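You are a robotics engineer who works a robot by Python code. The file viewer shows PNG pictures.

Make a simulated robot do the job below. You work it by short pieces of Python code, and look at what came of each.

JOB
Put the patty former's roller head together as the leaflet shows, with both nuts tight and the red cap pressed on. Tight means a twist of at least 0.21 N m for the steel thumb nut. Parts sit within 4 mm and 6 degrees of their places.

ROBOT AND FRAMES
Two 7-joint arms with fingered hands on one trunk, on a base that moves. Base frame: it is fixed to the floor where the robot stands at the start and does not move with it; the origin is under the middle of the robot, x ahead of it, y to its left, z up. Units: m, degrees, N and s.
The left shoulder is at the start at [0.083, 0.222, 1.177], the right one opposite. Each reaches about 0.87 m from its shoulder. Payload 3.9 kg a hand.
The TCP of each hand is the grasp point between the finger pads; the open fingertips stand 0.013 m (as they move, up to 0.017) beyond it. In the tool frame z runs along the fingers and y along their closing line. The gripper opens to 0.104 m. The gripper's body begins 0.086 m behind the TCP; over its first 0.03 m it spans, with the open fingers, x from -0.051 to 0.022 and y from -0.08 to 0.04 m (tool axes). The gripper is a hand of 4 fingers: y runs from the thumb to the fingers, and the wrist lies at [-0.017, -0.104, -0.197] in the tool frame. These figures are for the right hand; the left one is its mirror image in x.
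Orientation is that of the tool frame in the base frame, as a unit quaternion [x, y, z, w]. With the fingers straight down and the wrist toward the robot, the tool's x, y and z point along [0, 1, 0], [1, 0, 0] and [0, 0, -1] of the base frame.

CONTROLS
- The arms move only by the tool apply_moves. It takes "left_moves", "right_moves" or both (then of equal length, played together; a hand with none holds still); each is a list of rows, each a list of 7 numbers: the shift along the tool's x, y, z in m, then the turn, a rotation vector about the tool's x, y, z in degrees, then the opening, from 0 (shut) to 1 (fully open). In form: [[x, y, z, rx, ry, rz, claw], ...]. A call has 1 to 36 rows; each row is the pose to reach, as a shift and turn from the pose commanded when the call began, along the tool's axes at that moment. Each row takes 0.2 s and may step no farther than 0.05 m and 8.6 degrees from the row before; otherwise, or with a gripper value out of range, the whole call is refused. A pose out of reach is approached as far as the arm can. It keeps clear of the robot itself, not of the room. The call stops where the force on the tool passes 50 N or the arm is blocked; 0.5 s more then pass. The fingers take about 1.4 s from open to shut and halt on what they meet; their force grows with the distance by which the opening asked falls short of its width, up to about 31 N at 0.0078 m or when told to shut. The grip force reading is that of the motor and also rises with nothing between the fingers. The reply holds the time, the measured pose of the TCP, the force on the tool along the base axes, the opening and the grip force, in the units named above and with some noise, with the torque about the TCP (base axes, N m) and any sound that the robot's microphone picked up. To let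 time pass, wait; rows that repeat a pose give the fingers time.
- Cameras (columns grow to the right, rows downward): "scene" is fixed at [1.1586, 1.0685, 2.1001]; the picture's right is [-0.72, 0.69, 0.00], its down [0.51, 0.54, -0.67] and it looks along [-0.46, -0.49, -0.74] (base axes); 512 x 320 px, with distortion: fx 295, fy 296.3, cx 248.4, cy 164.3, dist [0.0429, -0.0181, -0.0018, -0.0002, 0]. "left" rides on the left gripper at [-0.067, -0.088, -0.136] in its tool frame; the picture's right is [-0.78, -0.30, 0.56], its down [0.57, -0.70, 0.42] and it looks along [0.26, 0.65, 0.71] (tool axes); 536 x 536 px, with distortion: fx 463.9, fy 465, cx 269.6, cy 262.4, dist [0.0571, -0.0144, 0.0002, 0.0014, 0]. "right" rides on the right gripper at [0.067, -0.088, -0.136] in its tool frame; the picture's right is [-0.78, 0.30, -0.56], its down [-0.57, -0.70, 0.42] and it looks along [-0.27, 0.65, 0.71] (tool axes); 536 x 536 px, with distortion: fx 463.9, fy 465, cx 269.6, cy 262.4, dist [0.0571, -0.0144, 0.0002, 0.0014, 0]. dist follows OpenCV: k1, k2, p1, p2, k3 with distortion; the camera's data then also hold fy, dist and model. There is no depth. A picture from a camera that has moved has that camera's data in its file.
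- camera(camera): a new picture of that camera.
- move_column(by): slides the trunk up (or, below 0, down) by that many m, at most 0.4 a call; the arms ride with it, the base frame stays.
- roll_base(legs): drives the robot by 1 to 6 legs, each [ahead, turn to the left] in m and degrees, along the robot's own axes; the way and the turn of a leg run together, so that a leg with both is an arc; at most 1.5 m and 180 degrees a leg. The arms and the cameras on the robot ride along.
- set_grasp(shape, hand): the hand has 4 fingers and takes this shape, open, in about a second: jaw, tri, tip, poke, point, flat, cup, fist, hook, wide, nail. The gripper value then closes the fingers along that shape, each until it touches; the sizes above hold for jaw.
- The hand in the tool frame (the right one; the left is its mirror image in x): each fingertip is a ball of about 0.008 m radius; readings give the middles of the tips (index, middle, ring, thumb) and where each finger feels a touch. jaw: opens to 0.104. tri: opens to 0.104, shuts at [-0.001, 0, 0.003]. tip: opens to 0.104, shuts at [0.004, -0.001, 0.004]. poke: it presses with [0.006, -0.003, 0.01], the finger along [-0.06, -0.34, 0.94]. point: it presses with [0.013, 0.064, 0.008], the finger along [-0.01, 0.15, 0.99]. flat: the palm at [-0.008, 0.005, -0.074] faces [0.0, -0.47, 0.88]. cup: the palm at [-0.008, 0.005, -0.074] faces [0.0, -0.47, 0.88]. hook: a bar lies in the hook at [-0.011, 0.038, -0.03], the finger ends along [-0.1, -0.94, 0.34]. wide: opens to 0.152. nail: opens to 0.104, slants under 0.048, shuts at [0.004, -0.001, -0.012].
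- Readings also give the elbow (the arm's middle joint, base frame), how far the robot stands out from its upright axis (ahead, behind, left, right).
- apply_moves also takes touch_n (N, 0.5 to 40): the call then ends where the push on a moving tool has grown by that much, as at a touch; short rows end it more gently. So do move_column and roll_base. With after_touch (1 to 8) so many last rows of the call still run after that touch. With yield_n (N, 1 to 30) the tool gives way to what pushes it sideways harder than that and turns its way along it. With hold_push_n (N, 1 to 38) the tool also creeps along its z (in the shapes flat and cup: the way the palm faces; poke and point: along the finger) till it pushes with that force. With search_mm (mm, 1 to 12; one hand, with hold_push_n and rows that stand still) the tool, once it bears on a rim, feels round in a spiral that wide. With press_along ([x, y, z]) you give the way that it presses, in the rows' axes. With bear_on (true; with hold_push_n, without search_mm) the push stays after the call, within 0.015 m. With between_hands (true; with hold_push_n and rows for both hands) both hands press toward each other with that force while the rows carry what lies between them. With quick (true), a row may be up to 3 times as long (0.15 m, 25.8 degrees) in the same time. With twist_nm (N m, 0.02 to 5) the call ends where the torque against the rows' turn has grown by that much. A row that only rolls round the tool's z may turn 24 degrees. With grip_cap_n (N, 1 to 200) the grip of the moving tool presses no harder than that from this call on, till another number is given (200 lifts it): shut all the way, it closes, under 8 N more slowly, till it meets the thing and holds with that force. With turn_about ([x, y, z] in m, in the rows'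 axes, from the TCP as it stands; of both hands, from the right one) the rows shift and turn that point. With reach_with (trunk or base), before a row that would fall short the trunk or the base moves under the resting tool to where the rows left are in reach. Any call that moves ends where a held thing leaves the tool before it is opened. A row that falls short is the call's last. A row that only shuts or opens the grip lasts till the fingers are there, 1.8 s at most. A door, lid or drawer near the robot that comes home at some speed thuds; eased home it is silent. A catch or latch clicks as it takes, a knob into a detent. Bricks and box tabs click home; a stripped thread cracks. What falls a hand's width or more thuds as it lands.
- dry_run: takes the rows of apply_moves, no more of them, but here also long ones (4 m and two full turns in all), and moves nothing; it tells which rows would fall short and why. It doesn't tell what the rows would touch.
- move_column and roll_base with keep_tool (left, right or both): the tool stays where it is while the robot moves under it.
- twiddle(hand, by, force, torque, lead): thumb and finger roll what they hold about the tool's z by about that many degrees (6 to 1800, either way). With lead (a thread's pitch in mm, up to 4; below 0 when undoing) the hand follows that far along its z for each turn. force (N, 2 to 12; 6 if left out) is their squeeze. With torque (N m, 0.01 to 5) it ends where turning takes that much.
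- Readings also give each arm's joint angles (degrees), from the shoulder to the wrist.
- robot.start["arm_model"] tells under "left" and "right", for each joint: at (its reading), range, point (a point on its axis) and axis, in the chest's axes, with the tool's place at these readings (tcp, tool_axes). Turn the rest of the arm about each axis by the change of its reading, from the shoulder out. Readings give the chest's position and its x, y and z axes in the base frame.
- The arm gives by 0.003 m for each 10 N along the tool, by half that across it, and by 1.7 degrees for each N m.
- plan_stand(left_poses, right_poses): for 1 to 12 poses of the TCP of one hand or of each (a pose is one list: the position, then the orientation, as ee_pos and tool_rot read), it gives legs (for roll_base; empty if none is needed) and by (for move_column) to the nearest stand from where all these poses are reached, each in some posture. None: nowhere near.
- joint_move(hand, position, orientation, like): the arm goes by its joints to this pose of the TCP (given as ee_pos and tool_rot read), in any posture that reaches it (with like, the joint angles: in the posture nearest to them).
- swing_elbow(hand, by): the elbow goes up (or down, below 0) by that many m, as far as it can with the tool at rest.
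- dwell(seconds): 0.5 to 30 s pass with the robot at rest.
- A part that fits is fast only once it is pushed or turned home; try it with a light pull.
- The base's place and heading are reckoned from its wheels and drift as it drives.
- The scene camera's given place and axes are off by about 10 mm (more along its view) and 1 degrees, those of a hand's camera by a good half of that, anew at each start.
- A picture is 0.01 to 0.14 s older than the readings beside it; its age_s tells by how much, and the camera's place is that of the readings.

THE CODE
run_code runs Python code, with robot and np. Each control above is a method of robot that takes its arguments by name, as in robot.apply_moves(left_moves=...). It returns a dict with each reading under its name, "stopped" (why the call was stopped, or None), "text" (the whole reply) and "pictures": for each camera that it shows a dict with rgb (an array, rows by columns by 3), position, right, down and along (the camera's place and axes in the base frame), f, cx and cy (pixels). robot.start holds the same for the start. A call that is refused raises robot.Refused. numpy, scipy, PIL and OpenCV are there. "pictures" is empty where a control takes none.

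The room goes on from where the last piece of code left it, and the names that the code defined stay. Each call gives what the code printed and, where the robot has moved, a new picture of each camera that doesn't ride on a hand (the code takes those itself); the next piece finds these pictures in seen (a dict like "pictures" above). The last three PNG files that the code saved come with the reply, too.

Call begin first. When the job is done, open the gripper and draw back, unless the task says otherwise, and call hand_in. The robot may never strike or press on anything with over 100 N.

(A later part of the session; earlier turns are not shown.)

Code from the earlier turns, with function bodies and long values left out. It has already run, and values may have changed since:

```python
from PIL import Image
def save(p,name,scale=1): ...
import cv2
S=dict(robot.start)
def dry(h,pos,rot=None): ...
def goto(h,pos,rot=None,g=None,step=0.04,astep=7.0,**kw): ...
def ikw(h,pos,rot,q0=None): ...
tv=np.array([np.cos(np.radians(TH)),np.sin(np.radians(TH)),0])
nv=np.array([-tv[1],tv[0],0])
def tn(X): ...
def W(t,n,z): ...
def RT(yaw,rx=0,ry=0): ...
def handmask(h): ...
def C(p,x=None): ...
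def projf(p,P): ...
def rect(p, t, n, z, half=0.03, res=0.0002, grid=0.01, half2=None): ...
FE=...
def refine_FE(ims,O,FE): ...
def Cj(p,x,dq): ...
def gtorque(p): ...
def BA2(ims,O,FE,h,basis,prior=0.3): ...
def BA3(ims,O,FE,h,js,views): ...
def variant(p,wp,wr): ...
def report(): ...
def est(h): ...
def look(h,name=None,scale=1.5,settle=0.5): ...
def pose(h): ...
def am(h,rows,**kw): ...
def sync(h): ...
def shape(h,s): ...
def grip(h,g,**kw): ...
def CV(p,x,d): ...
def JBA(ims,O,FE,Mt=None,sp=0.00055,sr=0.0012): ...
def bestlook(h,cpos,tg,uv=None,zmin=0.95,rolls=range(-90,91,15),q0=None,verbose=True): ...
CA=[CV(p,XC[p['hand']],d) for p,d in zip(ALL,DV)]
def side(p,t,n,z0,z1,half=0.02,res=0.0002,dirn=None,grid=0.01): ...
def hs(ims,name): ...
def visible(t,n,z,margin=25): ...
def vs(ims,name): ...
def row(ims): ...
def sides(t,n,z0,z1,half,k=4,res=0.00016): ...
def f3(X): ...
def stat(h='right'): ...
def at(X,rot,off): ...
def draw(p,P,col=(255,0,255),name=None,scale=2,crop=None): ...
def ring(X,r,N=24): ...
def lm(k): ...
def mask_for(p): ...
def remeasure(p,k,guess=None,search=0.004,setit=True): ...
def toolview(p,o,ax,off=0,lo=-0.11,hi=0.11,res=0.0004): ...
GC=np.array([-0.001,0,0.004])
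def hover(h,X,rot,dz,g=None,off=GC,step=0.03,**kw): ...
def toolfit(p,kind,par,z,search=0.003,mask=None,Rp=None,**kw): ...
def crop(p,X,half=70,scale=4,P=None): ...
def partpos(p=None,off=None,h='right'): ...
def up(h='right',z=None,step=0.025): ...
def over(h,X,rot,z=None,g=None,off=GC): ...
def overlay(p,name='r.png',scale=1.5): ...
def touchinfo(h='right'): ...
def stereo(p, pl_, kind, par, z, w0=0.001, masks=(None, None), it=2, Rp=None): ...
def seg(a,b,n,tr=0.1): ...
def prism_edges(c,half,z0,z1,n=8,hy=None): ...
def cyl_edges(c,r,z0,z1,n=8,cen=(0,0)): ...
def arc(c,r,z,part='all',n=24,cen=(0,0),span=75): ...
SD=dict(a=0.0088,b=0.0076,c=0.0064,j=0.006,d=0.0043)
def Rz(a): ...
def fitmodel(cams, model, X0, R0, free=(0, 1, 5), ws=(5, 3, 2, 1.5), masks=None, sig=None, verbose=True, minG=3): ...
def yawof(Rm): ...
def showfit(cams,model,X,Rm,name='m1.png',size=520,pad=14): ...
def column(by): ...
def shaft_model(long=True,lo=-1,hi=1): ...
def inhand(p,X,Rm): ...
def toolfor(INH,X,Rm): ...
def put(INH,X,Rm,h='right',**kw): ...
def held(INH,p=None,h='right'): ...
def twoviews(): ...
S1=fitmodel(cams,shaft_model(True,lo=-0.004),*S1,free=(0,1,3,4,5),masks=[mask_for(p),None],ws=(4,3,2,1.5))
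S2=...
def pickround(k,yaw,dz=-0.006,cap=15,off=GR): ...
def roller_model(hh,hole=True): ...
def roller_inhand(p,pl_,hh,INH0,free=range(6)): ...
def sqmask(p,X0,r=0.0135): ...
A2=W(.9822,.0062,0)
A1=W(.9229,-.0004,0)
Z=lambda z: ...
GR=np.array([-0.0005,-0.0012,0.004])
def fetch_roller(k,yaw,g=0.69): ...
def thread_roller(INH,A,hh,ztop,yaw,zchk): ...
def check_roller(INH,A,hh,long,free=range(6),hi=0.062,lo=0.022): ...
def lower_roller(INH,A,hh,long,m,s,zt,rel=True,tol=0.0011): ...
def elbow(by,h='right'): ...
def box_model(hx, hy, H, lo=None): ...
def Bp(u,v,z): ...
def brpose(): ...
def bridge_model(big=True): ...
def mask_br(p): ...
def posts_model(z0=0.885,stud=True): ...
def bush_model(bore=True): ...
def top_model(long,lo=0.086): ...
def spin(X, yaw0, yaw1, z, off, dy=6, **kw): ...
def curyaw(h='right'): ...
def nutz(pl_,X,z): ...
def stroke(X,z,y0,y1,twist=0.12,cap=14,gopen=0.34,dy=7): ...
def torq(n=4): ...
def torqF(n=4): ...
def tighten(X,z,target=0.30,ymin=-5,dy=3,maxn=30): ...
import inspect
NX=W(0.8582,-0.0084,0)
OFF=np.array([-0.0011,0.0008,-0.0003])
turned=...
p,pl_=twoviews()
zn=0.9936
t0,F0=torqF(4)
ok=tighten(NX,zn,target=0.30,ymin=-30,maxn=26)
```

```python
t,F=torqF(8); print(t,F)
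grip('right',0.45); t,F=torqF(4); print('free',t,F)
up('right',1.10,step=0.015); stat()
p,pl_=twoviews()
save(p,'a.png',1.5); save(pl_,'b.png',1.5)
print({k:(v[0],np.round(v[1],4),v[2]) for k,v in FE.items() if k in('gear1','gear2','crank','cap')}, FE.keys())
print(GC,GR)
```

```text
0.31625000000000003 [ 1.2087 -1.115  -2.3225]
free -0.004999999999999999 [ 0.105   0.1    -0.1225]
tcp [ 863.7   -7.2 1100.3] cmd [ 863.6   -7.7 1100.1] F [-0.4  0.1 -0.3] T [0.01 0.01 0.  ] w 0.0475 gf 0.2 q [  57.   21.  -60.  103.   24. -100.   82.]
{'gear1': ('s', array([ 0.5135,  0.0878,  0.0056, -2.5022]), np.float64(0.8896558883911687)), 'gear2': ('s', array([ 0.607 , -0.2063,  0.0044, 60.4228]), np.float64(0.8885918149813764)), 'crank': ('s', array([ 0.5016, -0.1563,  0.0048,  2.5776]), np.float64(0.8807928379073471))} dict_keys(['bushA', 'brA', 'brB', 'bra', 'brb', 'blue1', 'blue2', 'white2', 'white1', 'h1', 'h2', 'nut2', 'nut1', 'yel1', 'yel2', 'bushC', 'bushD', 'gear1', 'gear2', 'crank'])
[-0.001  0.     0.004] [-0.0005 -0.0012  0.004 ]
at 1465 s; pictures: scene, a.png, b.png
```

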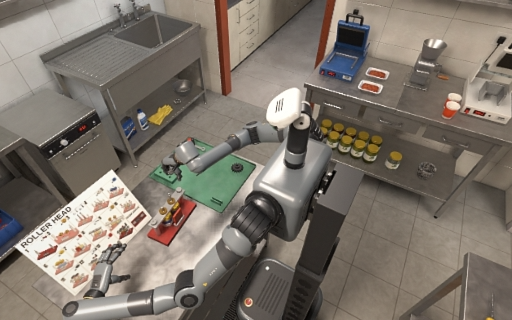

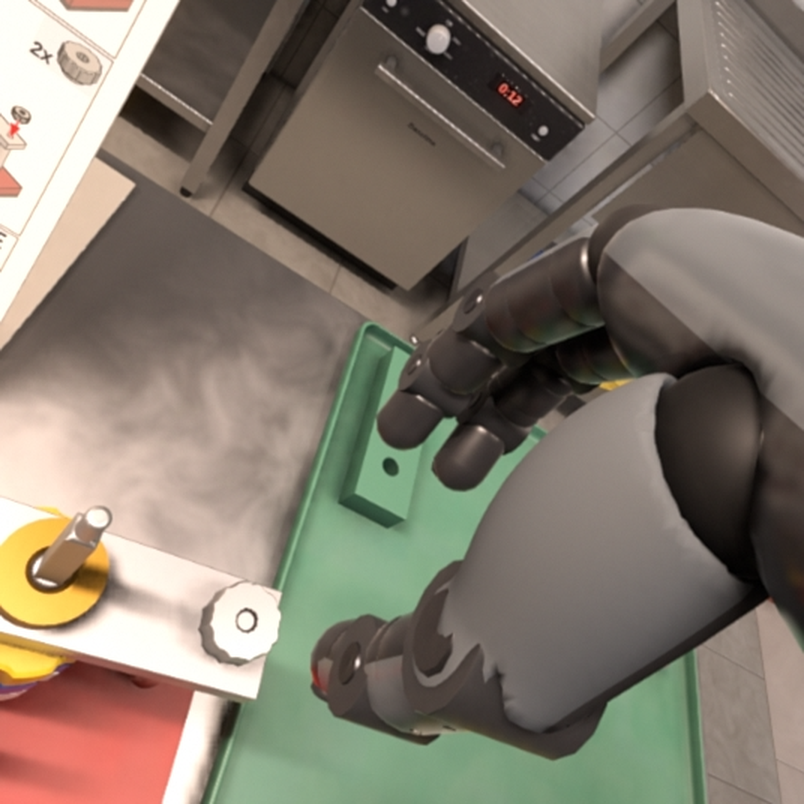

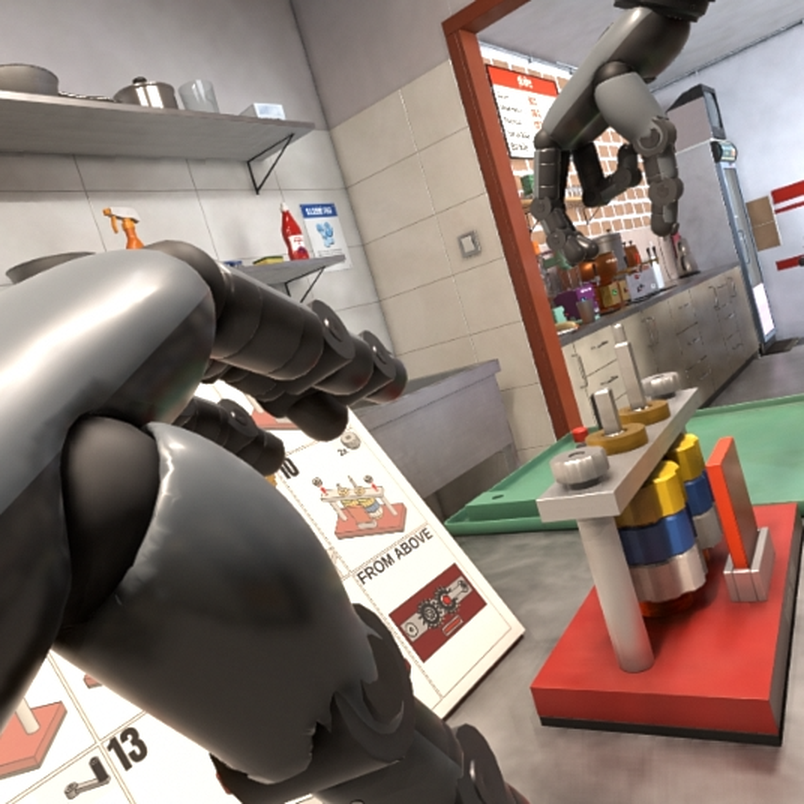

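```python
goto('right',W(0.93,0.0,1.10),RT(20),step=0.03); Q1=look('right')
goto('right',W(0.99,-0.005,1.09),RT(45),step=0.03); Q2=look('right')
goto('right',W(0.94,0.02,1.09),RT(70),step=0.03); Q3=look('right'); stat()
hs([Q1['rgb'],Q2['rgb'],Q3['rgb']],'a.png')
save(Q2,'b.png',2)
```

```text
tcp [ 939.3   21.  1090.5] cmd [ 939.8   20.3 1090.1] F [0.4 1.2 0.3] T [0.   0.   0.02] w 0.0475 gf 0.0 q [ 63.  26. -60.  99.  63. -63.  10.]
at 1473 s; pictures: scene, a.png, b.png
```

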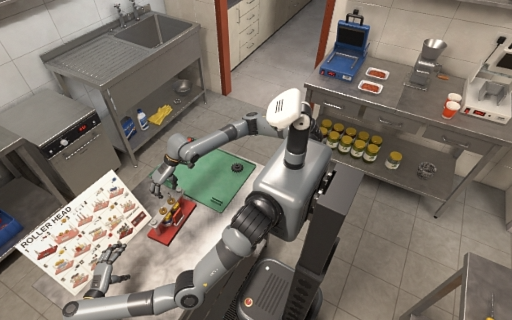

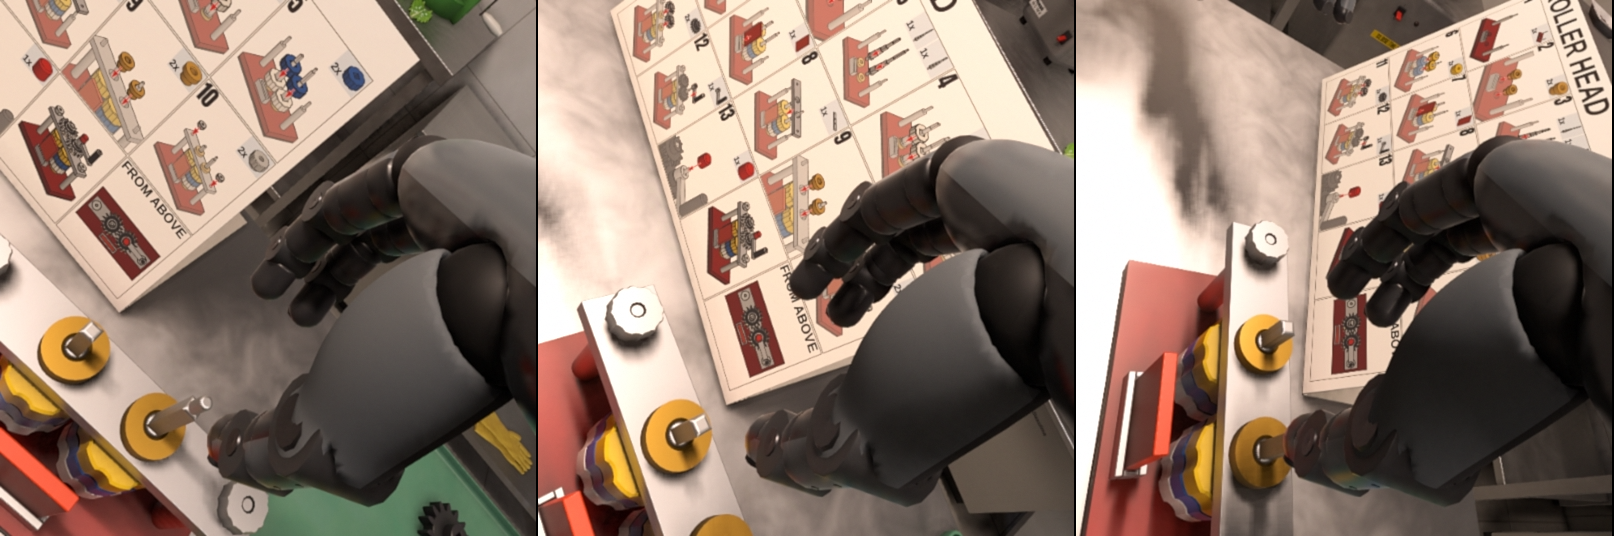

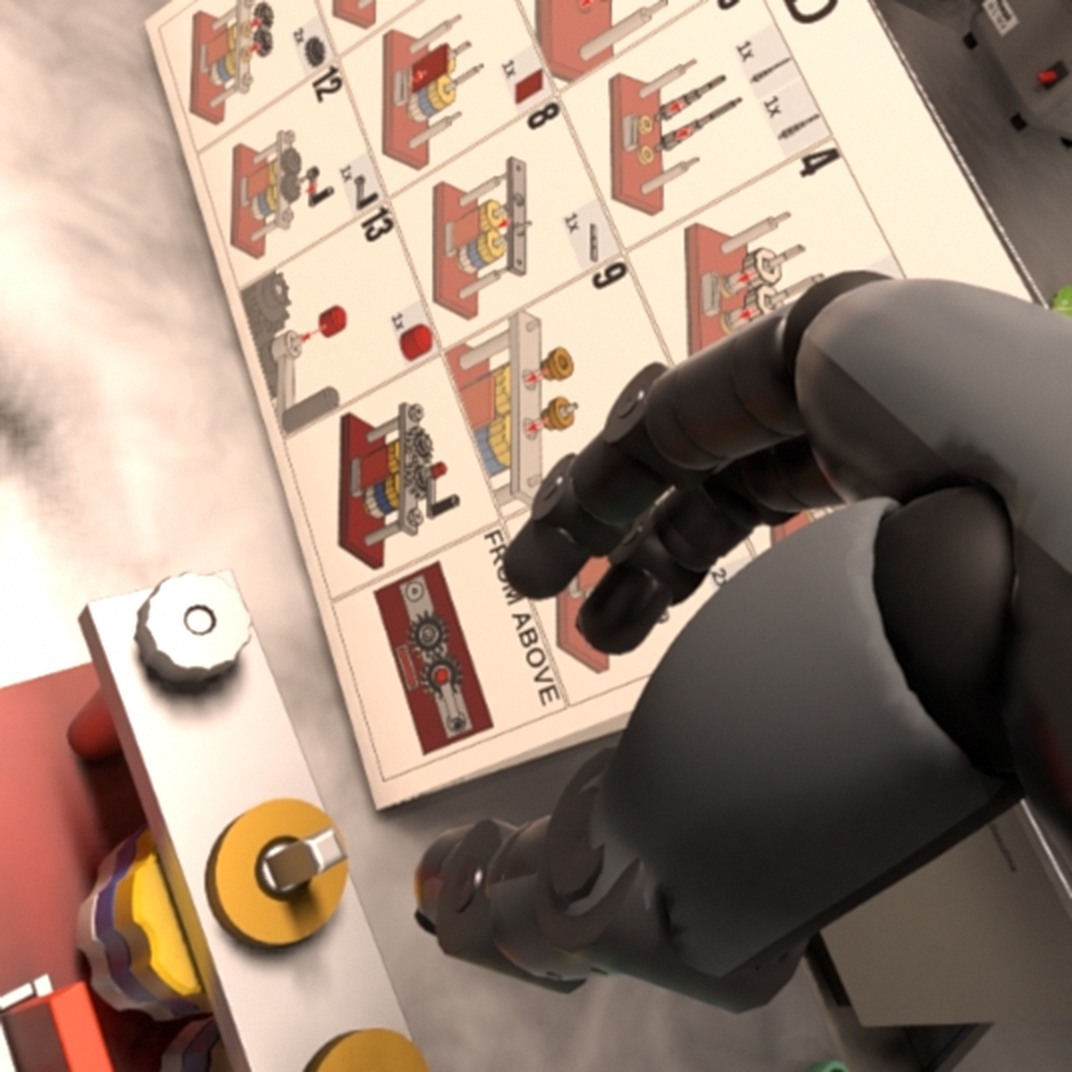

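```python
pl_=look('left',settle=0)
cams=[C(Q1),C(Q2),C(Q3),C(pl_)]; masks=[mask_for(Q1),mask_for(Q2),mask_for(Q3),None]
m1=shaft_model(True,lo=0.095); m2=shaft_model(False,lo=0.095)
print(SD)
S1n=fitmodel(cams,m1,S1[0],S1[1],free=(0,1,5),masks=masks,ws=(3,2,1.5))
S2n=fitmodel(cams,m2,S2[0],S2[1],free=(0,1,5),masks=masks,ws=(3,2,1.5))
print(f3(S1[0]),f3(S2[0]))
ims=showfit(cams,m1,*S1n,name=None,size=380)+showfit(cams,m2,*S2n,name=None,size=380)
vs([row(ims[:4]),row(ims[4:])],'m1.png')
# leaflet panels by homography
src=np.float32([[245,283],[395,200],[560,705],[385,777]])/2-0.25
def panel(p,src,w,h):
    H=cv2.getPerspectiveTransform(np.float32(src),np.float32([[0,h],[0,0],[w,0],[w,h]])); return cv2.warpPerspective(np.ascontiguousarray(p['rgb']),H,(w,h),flags=cv2.INTER_CUBIC)
Image.fromarray(panel(Q2,src,1500,520)).save('a.png')
```

```text
{'a': 0.0088, 'b': 0.0076, 'c': 0.0064, 'j': 0.006, 'd': 0.0043}
fit [923.4   0.6 894.8] tilt(t,n) [-0.  -0.2] yaw 5.4 n 99 inl 0.67
fit [981.    6.  894.8] tilt(t,n) [ 0.1 -0. ] yaw 9.6 n 132 inl 0.71
[923.4  -0.2 894.8] [982.1   6.2 894.8]
at 1475 s; pictures: m1.png, a.png
```

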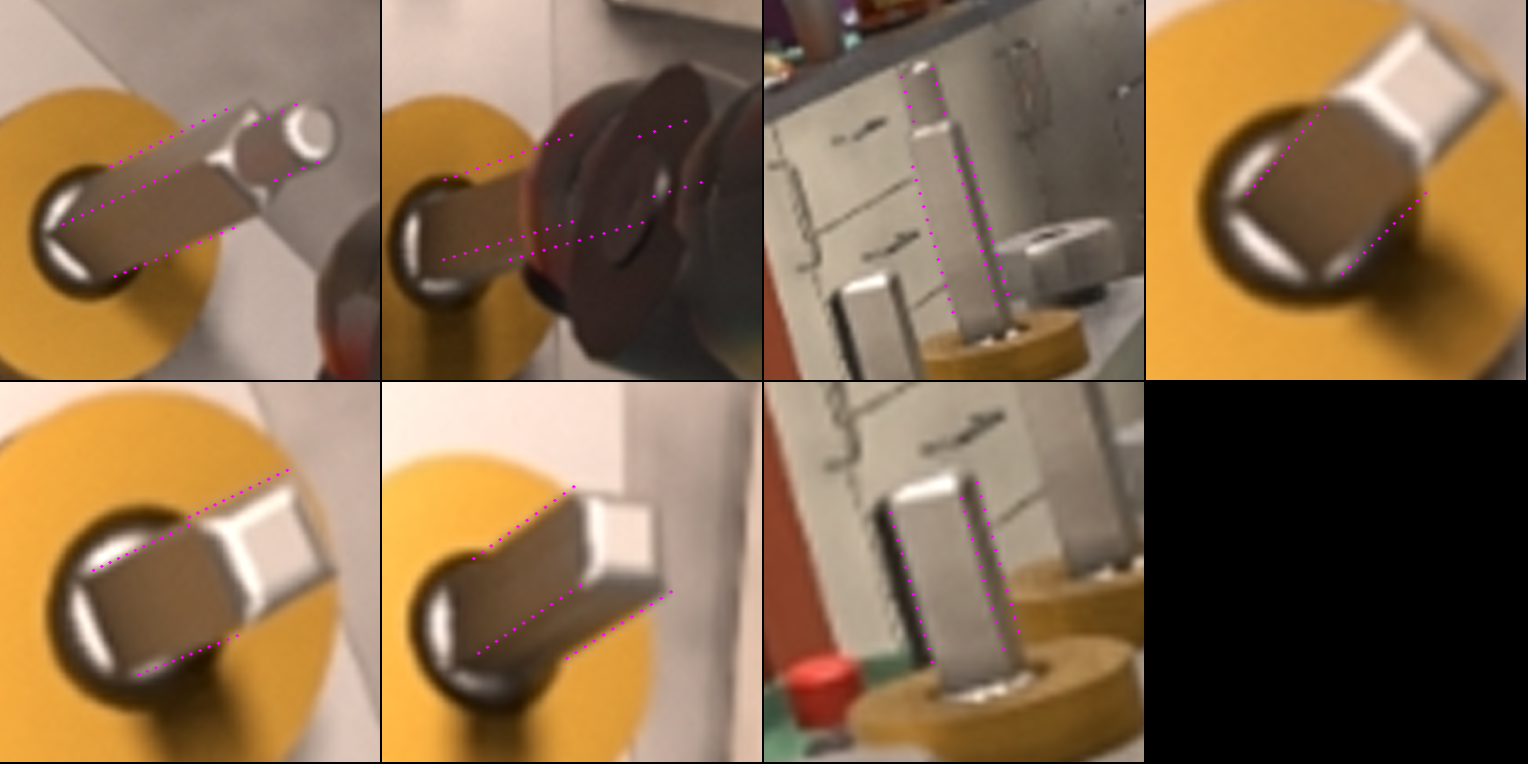

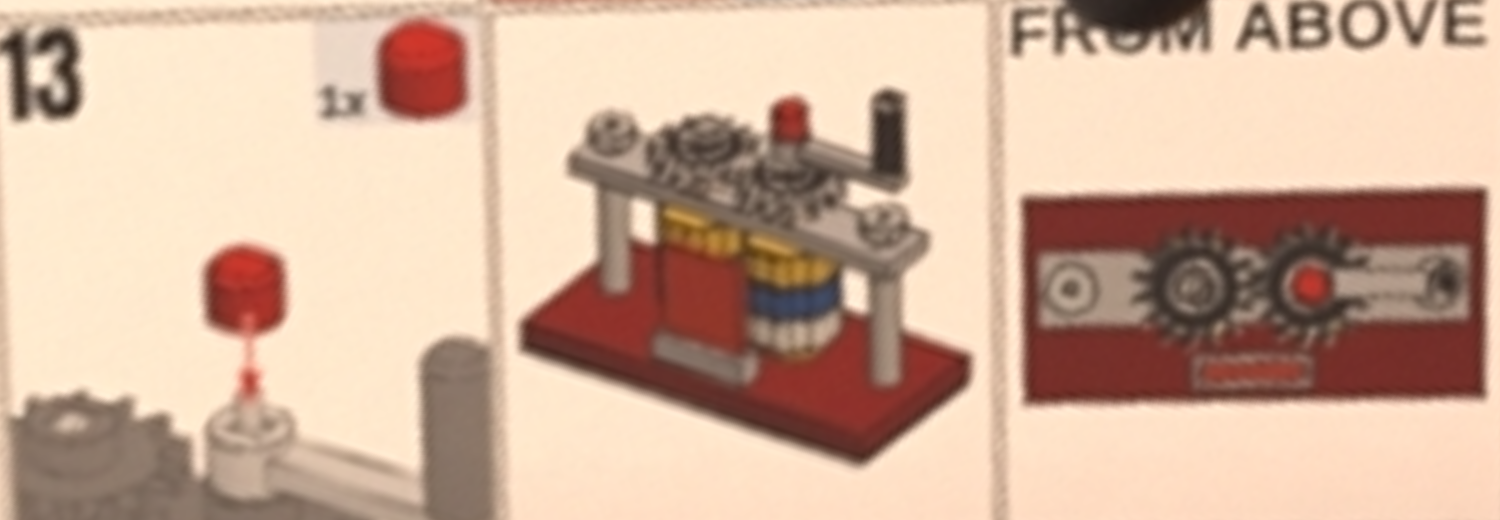

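```python
print(S['chest position'], S['right_joint angles'])
goto('right',W(0.80,0.02,1.11),RT(20),step=0.035)
X=lm('gear1'); print(f3(X))
for yw in (-20,0,20,40,60):
    rot=RT(yw); pos=at(X,rot,GC)
    try: print(yw, ikw('right',pos,rot,S['right_joint angles']))
    except Exception as e: print(yw,e)
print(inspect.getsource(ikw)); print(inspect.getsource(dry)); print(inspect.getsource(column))
ims=[]
for k in('gear1','gear2'):
    X=lm(k); t,n=tn(X)[:2]
    best=sorted([(np.linalg.norm(c['position']-X),i) for i,c in enumerate(CA) if (lambda uv:(uv>60).all() and (uv<476).all() and handmask(c['hand'])[int(uv[1]),int(uv[0])]>0)(projf(c,X))])
    print(k,best[:4])
    ims.append(row([rect(CA[i],t,n,0.8765,half=0.04,res=0.0002,grid=0) for d,i in best[:3]]))
vs(ims,'a.png')
```

```text
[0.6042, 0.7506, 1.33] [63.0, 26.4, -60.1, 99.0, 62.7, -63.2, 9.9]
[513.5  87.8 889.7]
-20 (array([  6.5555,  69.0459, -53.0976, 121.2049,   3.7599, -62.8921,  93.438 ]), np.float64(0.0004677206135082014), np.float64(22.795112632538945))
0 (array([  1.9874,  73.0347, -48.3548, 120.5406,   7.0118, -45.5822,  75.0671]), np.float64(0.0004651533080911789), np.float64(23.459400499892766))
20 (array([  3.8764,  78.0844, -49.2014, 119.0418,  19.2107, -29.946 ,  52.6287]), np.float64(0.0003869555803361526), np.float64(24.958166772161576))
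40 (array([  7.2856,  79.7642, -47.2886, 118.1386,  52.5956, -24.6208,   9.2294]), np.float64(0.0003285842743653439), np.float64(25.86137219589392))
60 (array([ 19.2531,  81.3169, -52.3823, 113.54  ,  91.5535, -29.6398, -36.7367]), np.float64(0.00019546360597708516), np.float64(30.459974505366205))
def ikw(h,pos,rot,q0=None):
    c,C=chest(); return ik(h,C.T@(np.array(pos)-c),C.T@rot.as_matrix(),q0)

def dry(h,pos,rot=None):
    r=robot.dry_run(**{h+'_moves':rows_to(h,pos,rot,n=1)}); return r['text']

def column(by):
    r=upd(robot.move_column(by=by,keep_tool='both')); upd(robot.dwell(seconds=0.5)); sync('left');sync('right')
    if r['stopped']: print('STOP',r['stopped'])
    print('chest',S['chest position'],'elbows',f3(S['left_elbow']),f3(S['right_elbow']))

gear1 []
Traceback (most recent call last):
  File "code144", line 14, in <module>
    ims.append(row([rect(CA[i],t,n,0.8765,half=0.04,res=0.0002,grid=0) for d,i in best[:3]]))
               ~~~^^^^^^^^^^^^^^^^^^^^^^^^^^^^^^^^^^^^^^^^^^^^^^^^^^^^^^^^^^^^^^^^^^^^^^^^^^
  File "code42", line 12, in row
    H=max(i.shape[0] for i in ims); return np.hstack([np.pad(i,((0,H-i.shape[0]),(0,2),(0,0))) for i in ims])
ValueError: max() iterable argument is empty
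at 1479 s; pictures: scene
```

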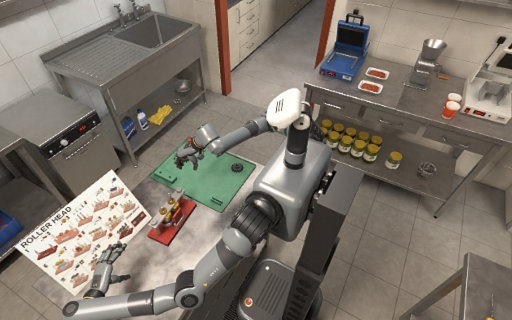

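```python
X=lm('gear1')
grip('right',0.55)
over('right',X,RT(15),z=1.08); stat()
hover('right',X,RT(15),0.07,step=0.025); Q1=look('right'); stat()
hover('right',X,RT(15),0.035,step=0.02); Q2=look('right'); stat()
t,n=tn(X)[:2]
hs([Q1['rgb'],Q2['rgb']],'a.png')
vs([row([rect(C(q),t,n,z,half=0.04,res=0.0002,grid=0.01) for z in (0.8765,0.8885)]) for q in(Q1,Q2)],'b.png')
```

```text
tcp [ 515.3   89.2 1079.7] cmd [ 514.7   88.4 1079.9] F [1.  0.  0.6] T [-0.01 -0.03 -0.02] w 0.0557 gf 0.1 q [-26. 102.   4. 140.  49. -38.  54.]
tcp [514.4  89.7 962.5] cmd [514.4  88.5 963.2] F [-0.6 -0.3  0.2] T [0.05 0.02 0.03] w 0.0557 gf 0.0 q [ -6.  80. -32. 129.  28. -41.  50.]
tcp [514.8  90.1 929.1] cmd [514.6  88.8 928.7] F [-0.2 -0.2 -0.3] T [-0.02  0.02  0.01] w 0.0557 gf 0.0 q [ -5.  75. -35. 125.  23. -40.  49.]
at 1488 s; pictures: scene, a.png, b.png
```

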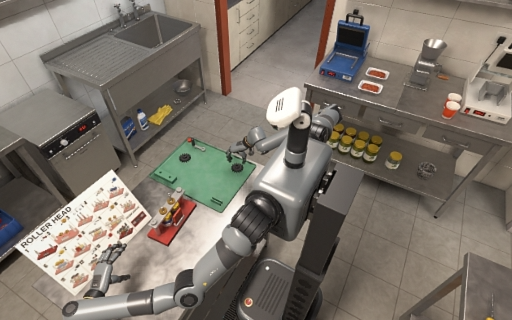

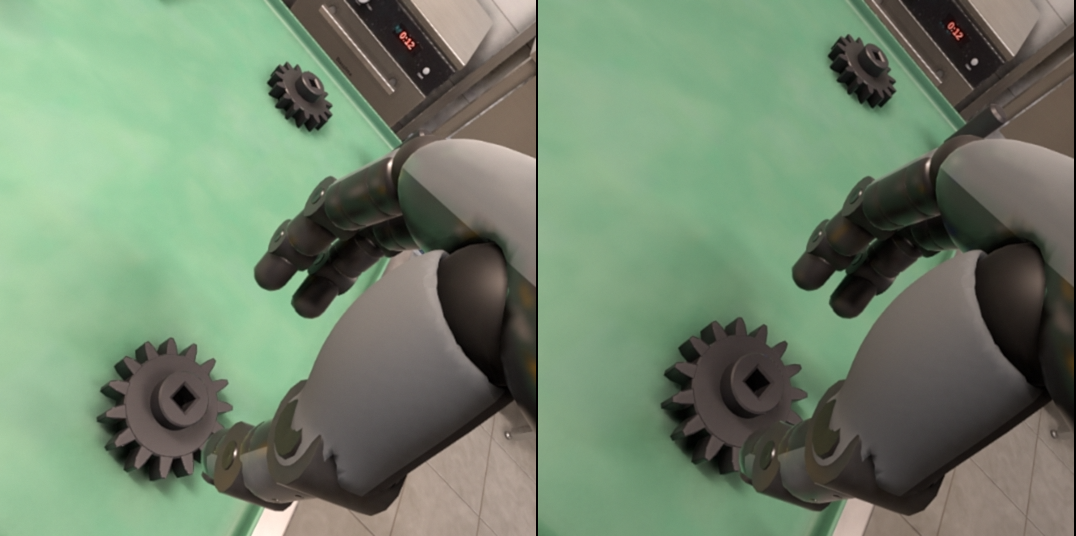

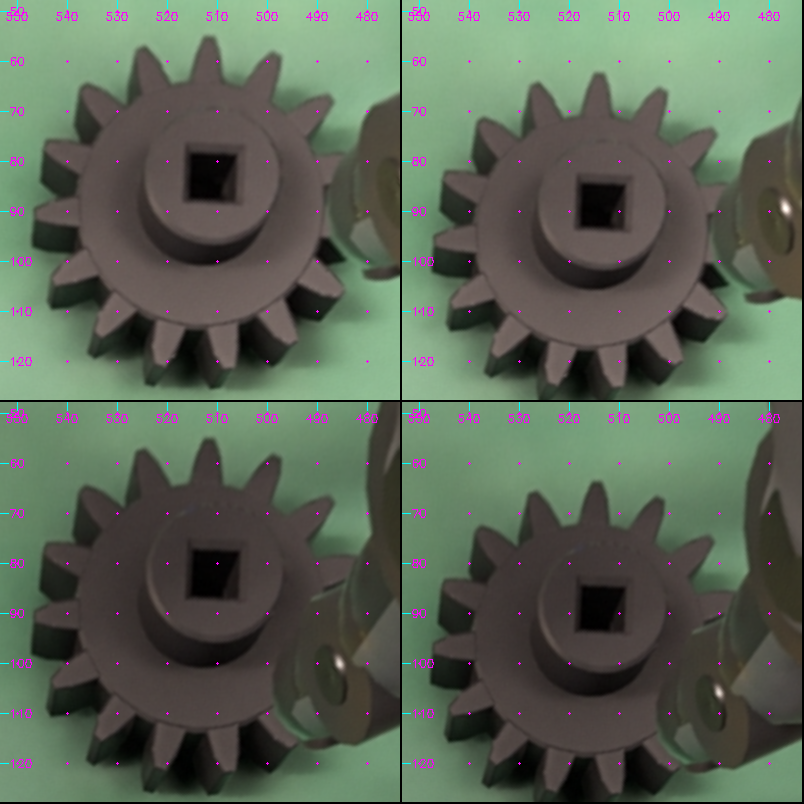

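```python
LF=list(cams)
a=panel(LF[1],np.float32([[424,753],[493,727],[438,563],[375,590]])[[3,2,1,0]]/2-0.25,1100,500)
Image.fromarray(a).save('a.png')
GD=dict(hub=0.0135,root=0.0245,tip=0.0335,zt=-0.012,zb=-0.024,hole=0.0047,ch=0.0057)
def gear_model(c):
    # origin: hub top centre; key tooth along +y of Rz(yaw) frame (yaw 0 = -n)
    E=[arc(c,GD['hub'],0.0,'near',n=24,span=70)]
    for k in range(15):
        a=np.radians(90+24*k); e=np.array([np.cos(a),np.sin(a),0]); f=np.array([-e[1],e[0],0]); z=np.array([0,0,GD['zt']])
        for s in(-1,1):
            E.append(seg(e*0.026+s*f*GD.get('w0',0.0029)+z,e*0.033+s*f*GD.get('w1',0.0013)+z,4,0.1))
    h=GD['ch']
    for a,b in(((-h,-h),(h,-h)),((h,-h),(h,h)),((h,h),(-h,h)),((-h,h),(-h,-h))): E.append(seg([*a,0],[*b,0],5,0.15))
    return np.vstack([e[0] for e in E]),np.vstack([e[1] for e in E])
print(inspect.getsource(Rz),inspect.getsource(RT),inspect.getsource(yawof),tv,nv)
X0=lm('gear1'); X0[2]=0.8885
cs=[C(Q1),C(Q2)]
G1=fitmodel(cs,gear_model,X0,Rz(-2),free=(0,1,2,5),masks=[mask_for(Q1),mask_for(Q2)],ws=(4,3,2,1.5))
showfit(cs,gear_model,*G1,name='m1.png',size=700)
```

```text
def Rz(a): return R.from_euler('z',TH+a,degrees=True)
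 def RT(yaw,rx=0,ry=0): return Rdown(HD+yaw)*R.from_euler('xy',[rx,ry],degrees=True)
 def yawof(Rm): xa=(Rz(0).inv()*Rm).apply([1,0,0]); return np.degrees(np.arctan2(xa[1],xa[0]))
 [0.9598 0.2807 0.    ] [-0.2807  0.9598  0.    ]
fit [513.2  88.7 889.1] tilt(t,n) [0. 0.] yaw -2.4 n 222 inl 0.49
at 1488 s; pictures: a.png, m1.png
```

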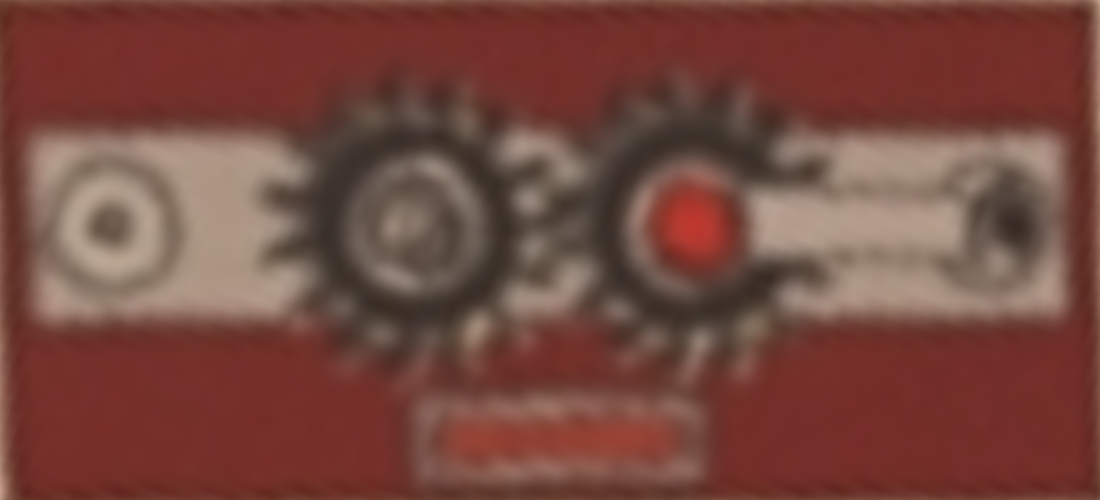

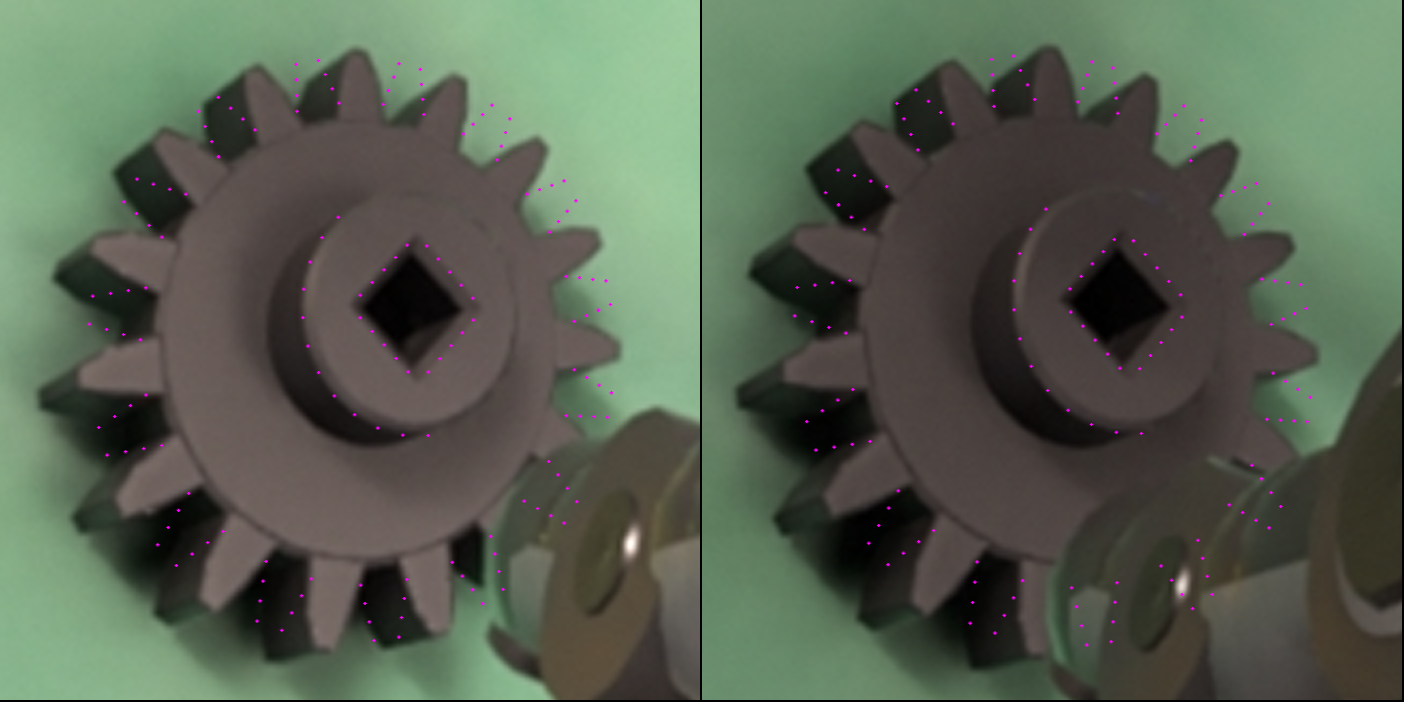

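```python
def gear_model(c):
    # origin: hub top centre; key tooth along -y (yaw 0 = -n)
    E=[arc(c,GD['hub'],-0.0004,'near',n=24,span=70)]
    for k in range(15):
        a=np.radians(-90+24*k); e=np.array([np.cos(a),np.sin(a),0]); f=np.array([-e[1],e[0],0]); z=np.array([0,0,GD['zt']])
        for s in(-1,1):
            E.append(seg(e*0.026+s*f*GD.get('w0',0.0027)+z,e*0.033+s*f*GD.get('w1',0.0013)+z,4,0.1))
    h=GD['ch']
    for a,b in(((-h,-h),(h,-h)),((h,-h),(h,h)),((h,h),(-h,h)),((-h,h),(-h,-h))): E.append(seg([*a,0],[*b,0],5,0.15))
    return np.vstack([e[0] for e in E]),np.vstack([e[1] for e in E])
ms=[mask_for(Q1),mask_for(Q2)]
for zt in(-0.011,-0.012,-0.013):
    GD['zt']=zt; G1=fitmodel(cs,gear_model,X0,Rz(-2),free=(0,1,2,5),masks=ms,ws=(4,3,2,1.5))
GD['zt']=-0.012
G1=fitmodel(cs,gear_model,X0,Rz(-2),free=(0,1,2,5),masks=ms,ws=(4,3,2,1.5))
showfit(cs,gear_model,*G1,name='m1.png',size=700)
for yw in (40,55,70,85):
    rot=RT(yw); pos=at(G1[0],rot,GC); print(yw, ikw('right',pos,rot,S['right_joint angles']))
print(S['chest position'])
for yw in (-40,-25,-10):
  for A in (A1,A2):
    rot=RT(yw); pos=at(np.r_[A[:2],1.05],rot,GC); print(yw, ikw('right',pos,rot,[50,20,-60,100,20,-90,80]))
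```

```text
fit [514.2  90.9 892.7] tilt(t,n) [0. 0.] yaw -2.5 n 263 inl 0.53
fit [514.   90.4 892.5] tilt(t,n) [0. 0.] yaw -2.4 n 264 inl 0.59
fit [513.8  90.  892.3] tilt(t,n) [0. 0.] yaw -2.6 n 264 inl 0.55
fit [514.   90.4 892.5] tilt(t,n) [0. 0.] yaw -2.4 n 264 inl 0.59
40 (array([  5.0022,  78.5843, -44.5519, 118.2382,  52.9765, -25.8446,   7.6358]), np.float64(0.00032708789738537255), np.float64(25.761826661304127))
55 (array([ 20.3025,  83.1166, -56.5031, 115.6478,  83.8346, -24.6445, -25.4345]), np.float64(0.0002402648650859662), np.float64(28.352194652191443))
70 (array([ 54.6127,  84.0778, -90.1917, 109.0029, 121.8331, -24.9931, -63.661 ]), np.float64(0.00099674248473229), np.float64(34.99706479237953))
85 (array([ 40.1249,  79.6298, -69.5034, 103.3416, 119.0863, -42.5668, -75.6845]), np.float64(0.0002907692465238468), np.float64(40.65843631345801))
[0.6043, 0.7507, 1.3337]
-40 (array([  59.3023,   -4.0454,  -60.8799,   72.4022,   15.48  , -112.6586,  108.7804]), np.float64(0.0015203824512173257), np.float64(2.3413548110875126))
-40 (array([ 88.4922,  -4.3005, -87.0923,  64.0959,  59.286 , -98.2452, 128.0856]), np.float64(0.0003657189973520918), np.float64(16.75476240436072))
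-25 (array([  65.6721,    7.7032,  -71.1831,   84.1499,   28.5687, -103.6304,  106.5839]), np.float64(0.0009730646669090408), np.float64(11.369594745142578))
-25 (array([ 95.8867,   3.0308, -96.1096,  75.8801,  64.5607, -85.6252, 123.5022]), np.float64(7.704812820174342e-05), np.float64(26.030831991833132))
-10 (array([ 69.5409,  15.8787, -76.7504,  92.0075,  33.439 , -92.8033,  99.7911]), np.float64(0.0006395759757553997), np.float64(22.19672635121718))
-10 (array([ 87.8251,   8.6284, -90.5548,  82.7759,  51.1858, -83.1644, 110.4599]), np.float64(0.00023964533631641303), np.float64(31.628383122950822))
at 1488 s; pictures: m1.png
```

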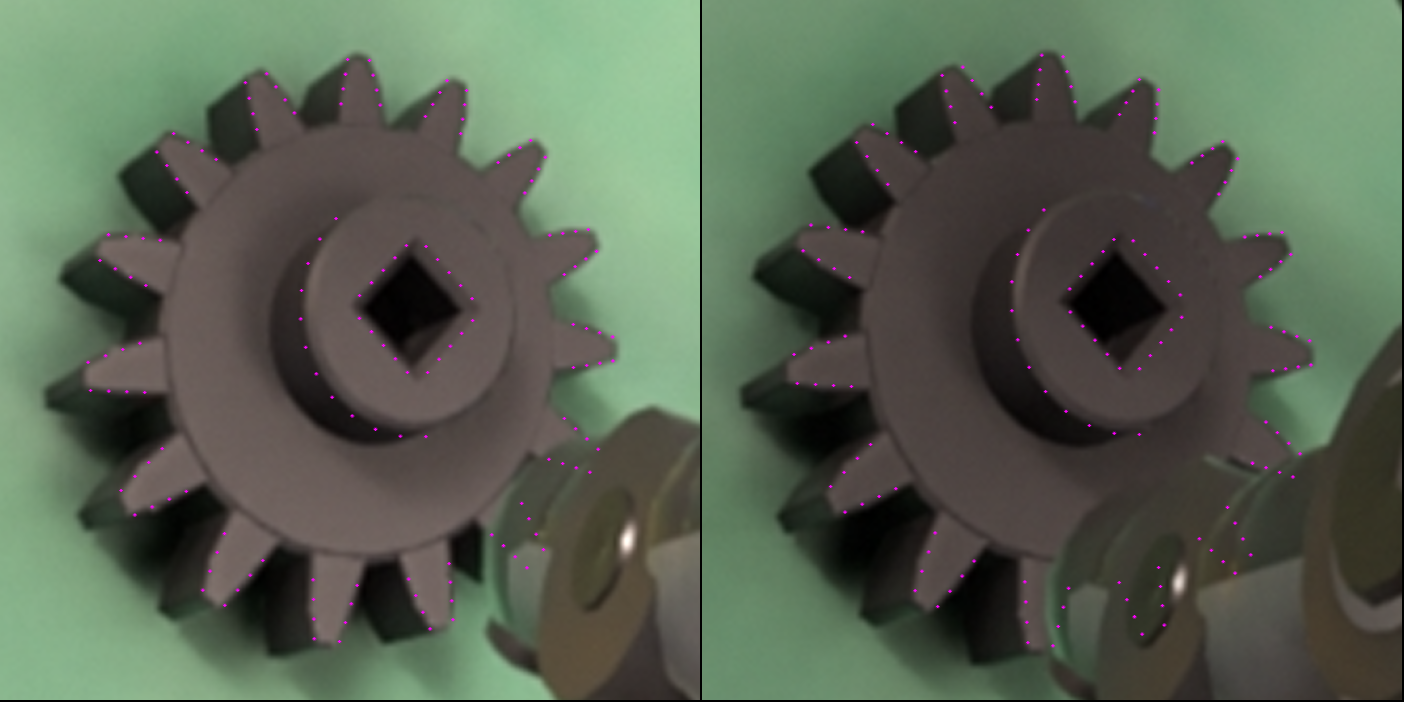

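```python
X=lm('gear1')
hover('right',X,RT(62),0.04,step=0.02); Q3=look('right'); stat()
cs=[C(Q1),C(Q2),C(Q3)]; ms=[mask_for(q) for q in(Q1,Q2,Q3)]
GD.update(r0=0.026,r1=0.033,w0=0.0027,w1=0.0013)
def gear_parts(c):
    Eh=[arc(c,GD['hub'],-0.0004,'near',n=32,span=70)]; Et=[]; Es=[]
    for k in range(15):
        a=np.radians(-90+24*k); e=np.array([np.cos(a),np.sin(a),0]); f=np.array([-e[1],e[0],0]); z=np.array([0,0,GD['zt']])
        for s in(-1,1):
            Et.append(seg(e*GD['r0']+s*f*GD['w0']+z,e*GD['r1']+s*f*GD['w1']+z,4,0.1))
    Er=[arc(c,GD['root'],GD['zt'],'near',n=32,span=80)]
    h=GD['ch']
    for a,b in(((-h,-h),(h,-h)),((h,-h),(h,h)),((h,h),(-h,h)),((-h,h),(-h,-h))): Es.append(seg([*a,0],[*b,0],6,0.15))
    return dict(h=Eh,t=Et,r=Er,s=Es)
def gm(keys):
    def m(c):
        d=gear_parts(c); E=sum([d[k] for k in keys],[]); return np.vstack([e[0] for e in E]),np.vstack([e[1] for e in E])
    return m
gear_model=gm('htrs')
for r0,r1 in((0.026,0.033),(0.0265,0.0335),(0.027,0.034)):
    GD.update(r0=r0,r1=r1); fitmodel(cs,gm('t'),W(0.5135,0.089,0.889),Rz(-2.4),free=(0,1,2,5),masks=ms,ws=(3,2,1.5))
for rr in(0.024,0.0245,0.025):
    GD.update(root=rr); fitmodel(cs,gm('r'),W(0.5135,0.089,0.889),Rz(-2.4),free=(0,1,2),masks=ms,ws=(3,2,1.5))
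for rr in(0.0125,0.013,0.0135):
    GD.update(hub=rr); fitmodel(cs,gm('h'),W(0.5135,0.089,0.889),Rz(-2.4),free=(0,1,2),masks=ms,ws=(3,2,1.5))
fitmodel(cs,gm('s'),W(0.5135,0.089,0.889),Rz(-2.4),free=(0,1,2,5),masks=ms,ws=(2,1.5))
t,n=0.5135,0.089
vs([row([rect(C(q),t,n,z,half=0.04,res=0.0002,grid=0.01) for q in(Q1,Q2,Q3)]) for z in (0.8765,0.8885)],'b.png')
```

```text
tcp [514.1  88.7 934.1] cmd [514.2  88.7 933.8] F [-0.5  1.2 -0.2] T [-0.03  0.01  0.03] w 0.0557 gf 0.1 q [ 24.  87. -55. 118.  97. -30. -38.]
fit [513.4  88.9 890.2] tilt(t,n) [0. 0.] yaw -2.2 n 303 inl 0.45
fit [513.4  89.  890. ] tilt(t,n) [0. 0.] yaw -2.3 n 302 inl 0.51
fit [513.4  88.8 889.6] tilt(t,n) [0. 0.] yaw -2.4 n 298 inl 0.57
fit [513.5  89.  889.6] tilt(t,n) [0. 0.] yaw -2.4 n 42 inl 0.69
fit [513.8  87.7 887. ] tilt(t,n) [0. 0.] yaw -2.4 n 42 inl 0.57
fit [513.5  88.6 889.2] tilt(t,n) [0. 0.] yaw -2.4 n 43 inl 0.53
fit [513.8  89.1 888.9] tilt(t,n) [0. 0.] yaw -2.4 n 48 inl 0.62
fit [513.7  89.3 890.2] tilt(t,n) [0. 0.] yaw -2.4 n 48 inl 0.62
fit [513.6  89.4 891.6] tilt(t,n) [0. 0.] yaw -2.4 n 47 inl 0.55
fit [513.4  89.  890. ] tilt(t,n) [0. 0.] yaw -2.6 n 71 inl 0.7
at 1492 s; pictures: scene, b.png
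```

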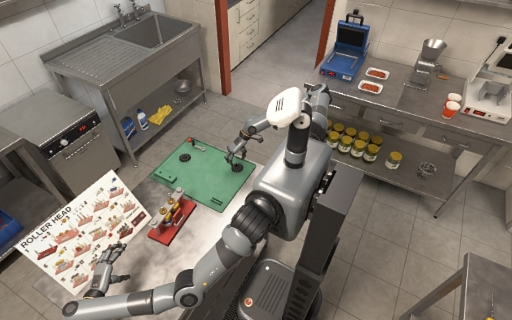

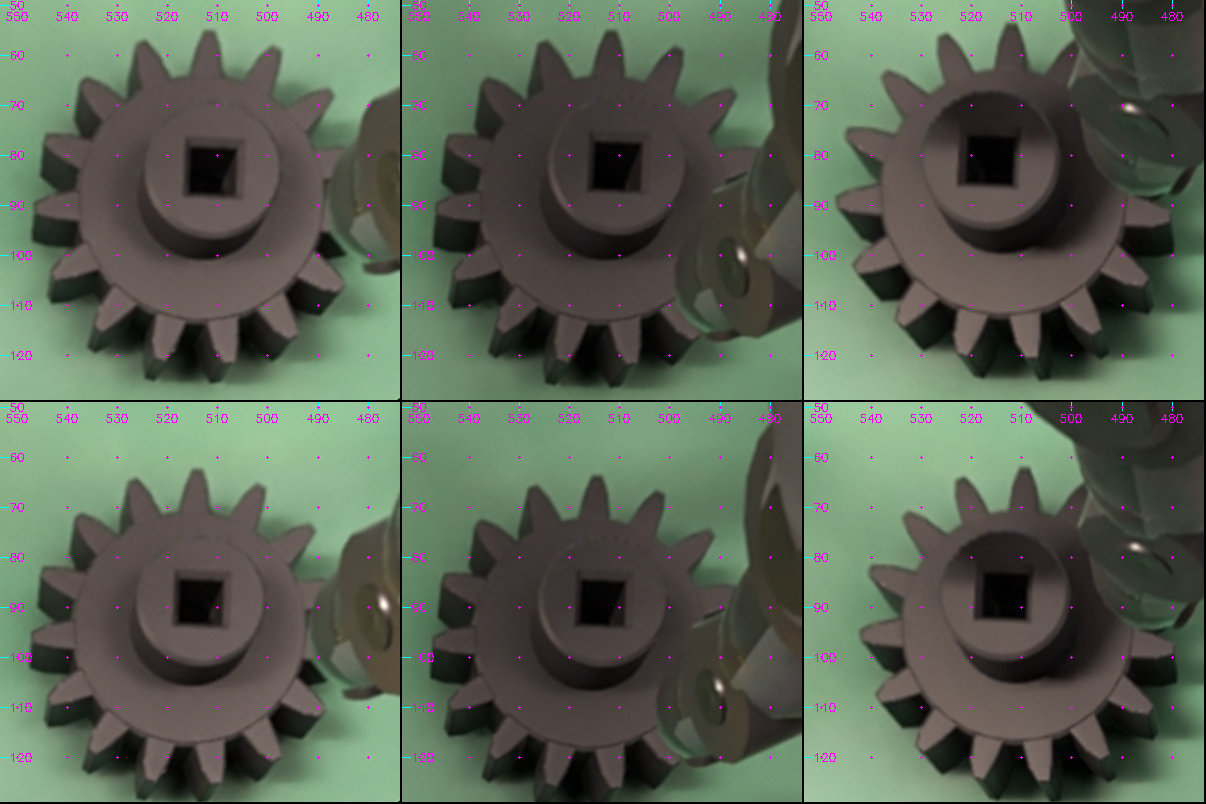

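```python
GD.update(hub=0.0127,root=0.0243,r0=0.027,r1=0.034,w0=0.0025,w1=0.0011)
G1=fitmodel(cs,gear_model,W(0.5135,0.089,0.8895),Rz(-2.4),free=(0,1,2,5),masks=ms,ws=(3,2,1.5))
G1b=fitmodel(cs[2:],gear_model,np.r_[G1[0][:2],0.8895],Rz(-2.4),free=(0,1,5),masks=ms[2:],ws=(3,2,1.5))
print(S['right_fingertips'])
grip('right',0.37); print(S['right_fingertips'],S['right_gripper_width'])
X=G1b[0].copy()
r=hover('right',X,RT(62),0.010,off=GR,step=0.01,touch_n=3); stat()
Q=look('right'); G1c=fitmodel([C(Q)],gear_model,X,Rz(-2.4),free=(0,1,5),masks=[mask_for(Q)],ws=(3,2,1.5))
print('in tool',inhand(Q,*G1c)[0]); showfit([C(Q)],gear_model,*G1c,size=700)
```

```text
fit [513.4  88.9 890. ] tilt(t,n) [0. 0.] yaw -2.3 n 459 inl 0.46
fit [513.5  87.8 889.5] tilt(t,n) [0. 0.] yaw -2.3 n 153 inl 0.46
[[0.0096, 0.0358, 0.0038], [-0.0116, 0.0356, 0.0039], [-0.0302, -0.007, -0.0544], [0.0004, -0.0367, 0.0029]]
[[0.0087, 0.0266, 0.0037], [-0.0109, 0.0266, 0.0046], [-0.0302, -0.007, -0.0544], [-0.0006, -0.0282, 0.003]] 0.0362
tcp [514.7  88.5 903.2] cmd [514.7  87.9 903.4] F [0.9 0.1 0.6] T [0.   0.01 0.  ] w 0.0367 gf 0.2 q [ 24.  83. -56. 114.  96. -30. -40.]
fit [513.3  88.6 889.5] tilt(t,n) [0. 0.] yaw -2.3 n 125 inl 0.49
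in tool [-0.0007 -0.001   0.0134]
at 1498 s; pictures: scene, m1.png
```

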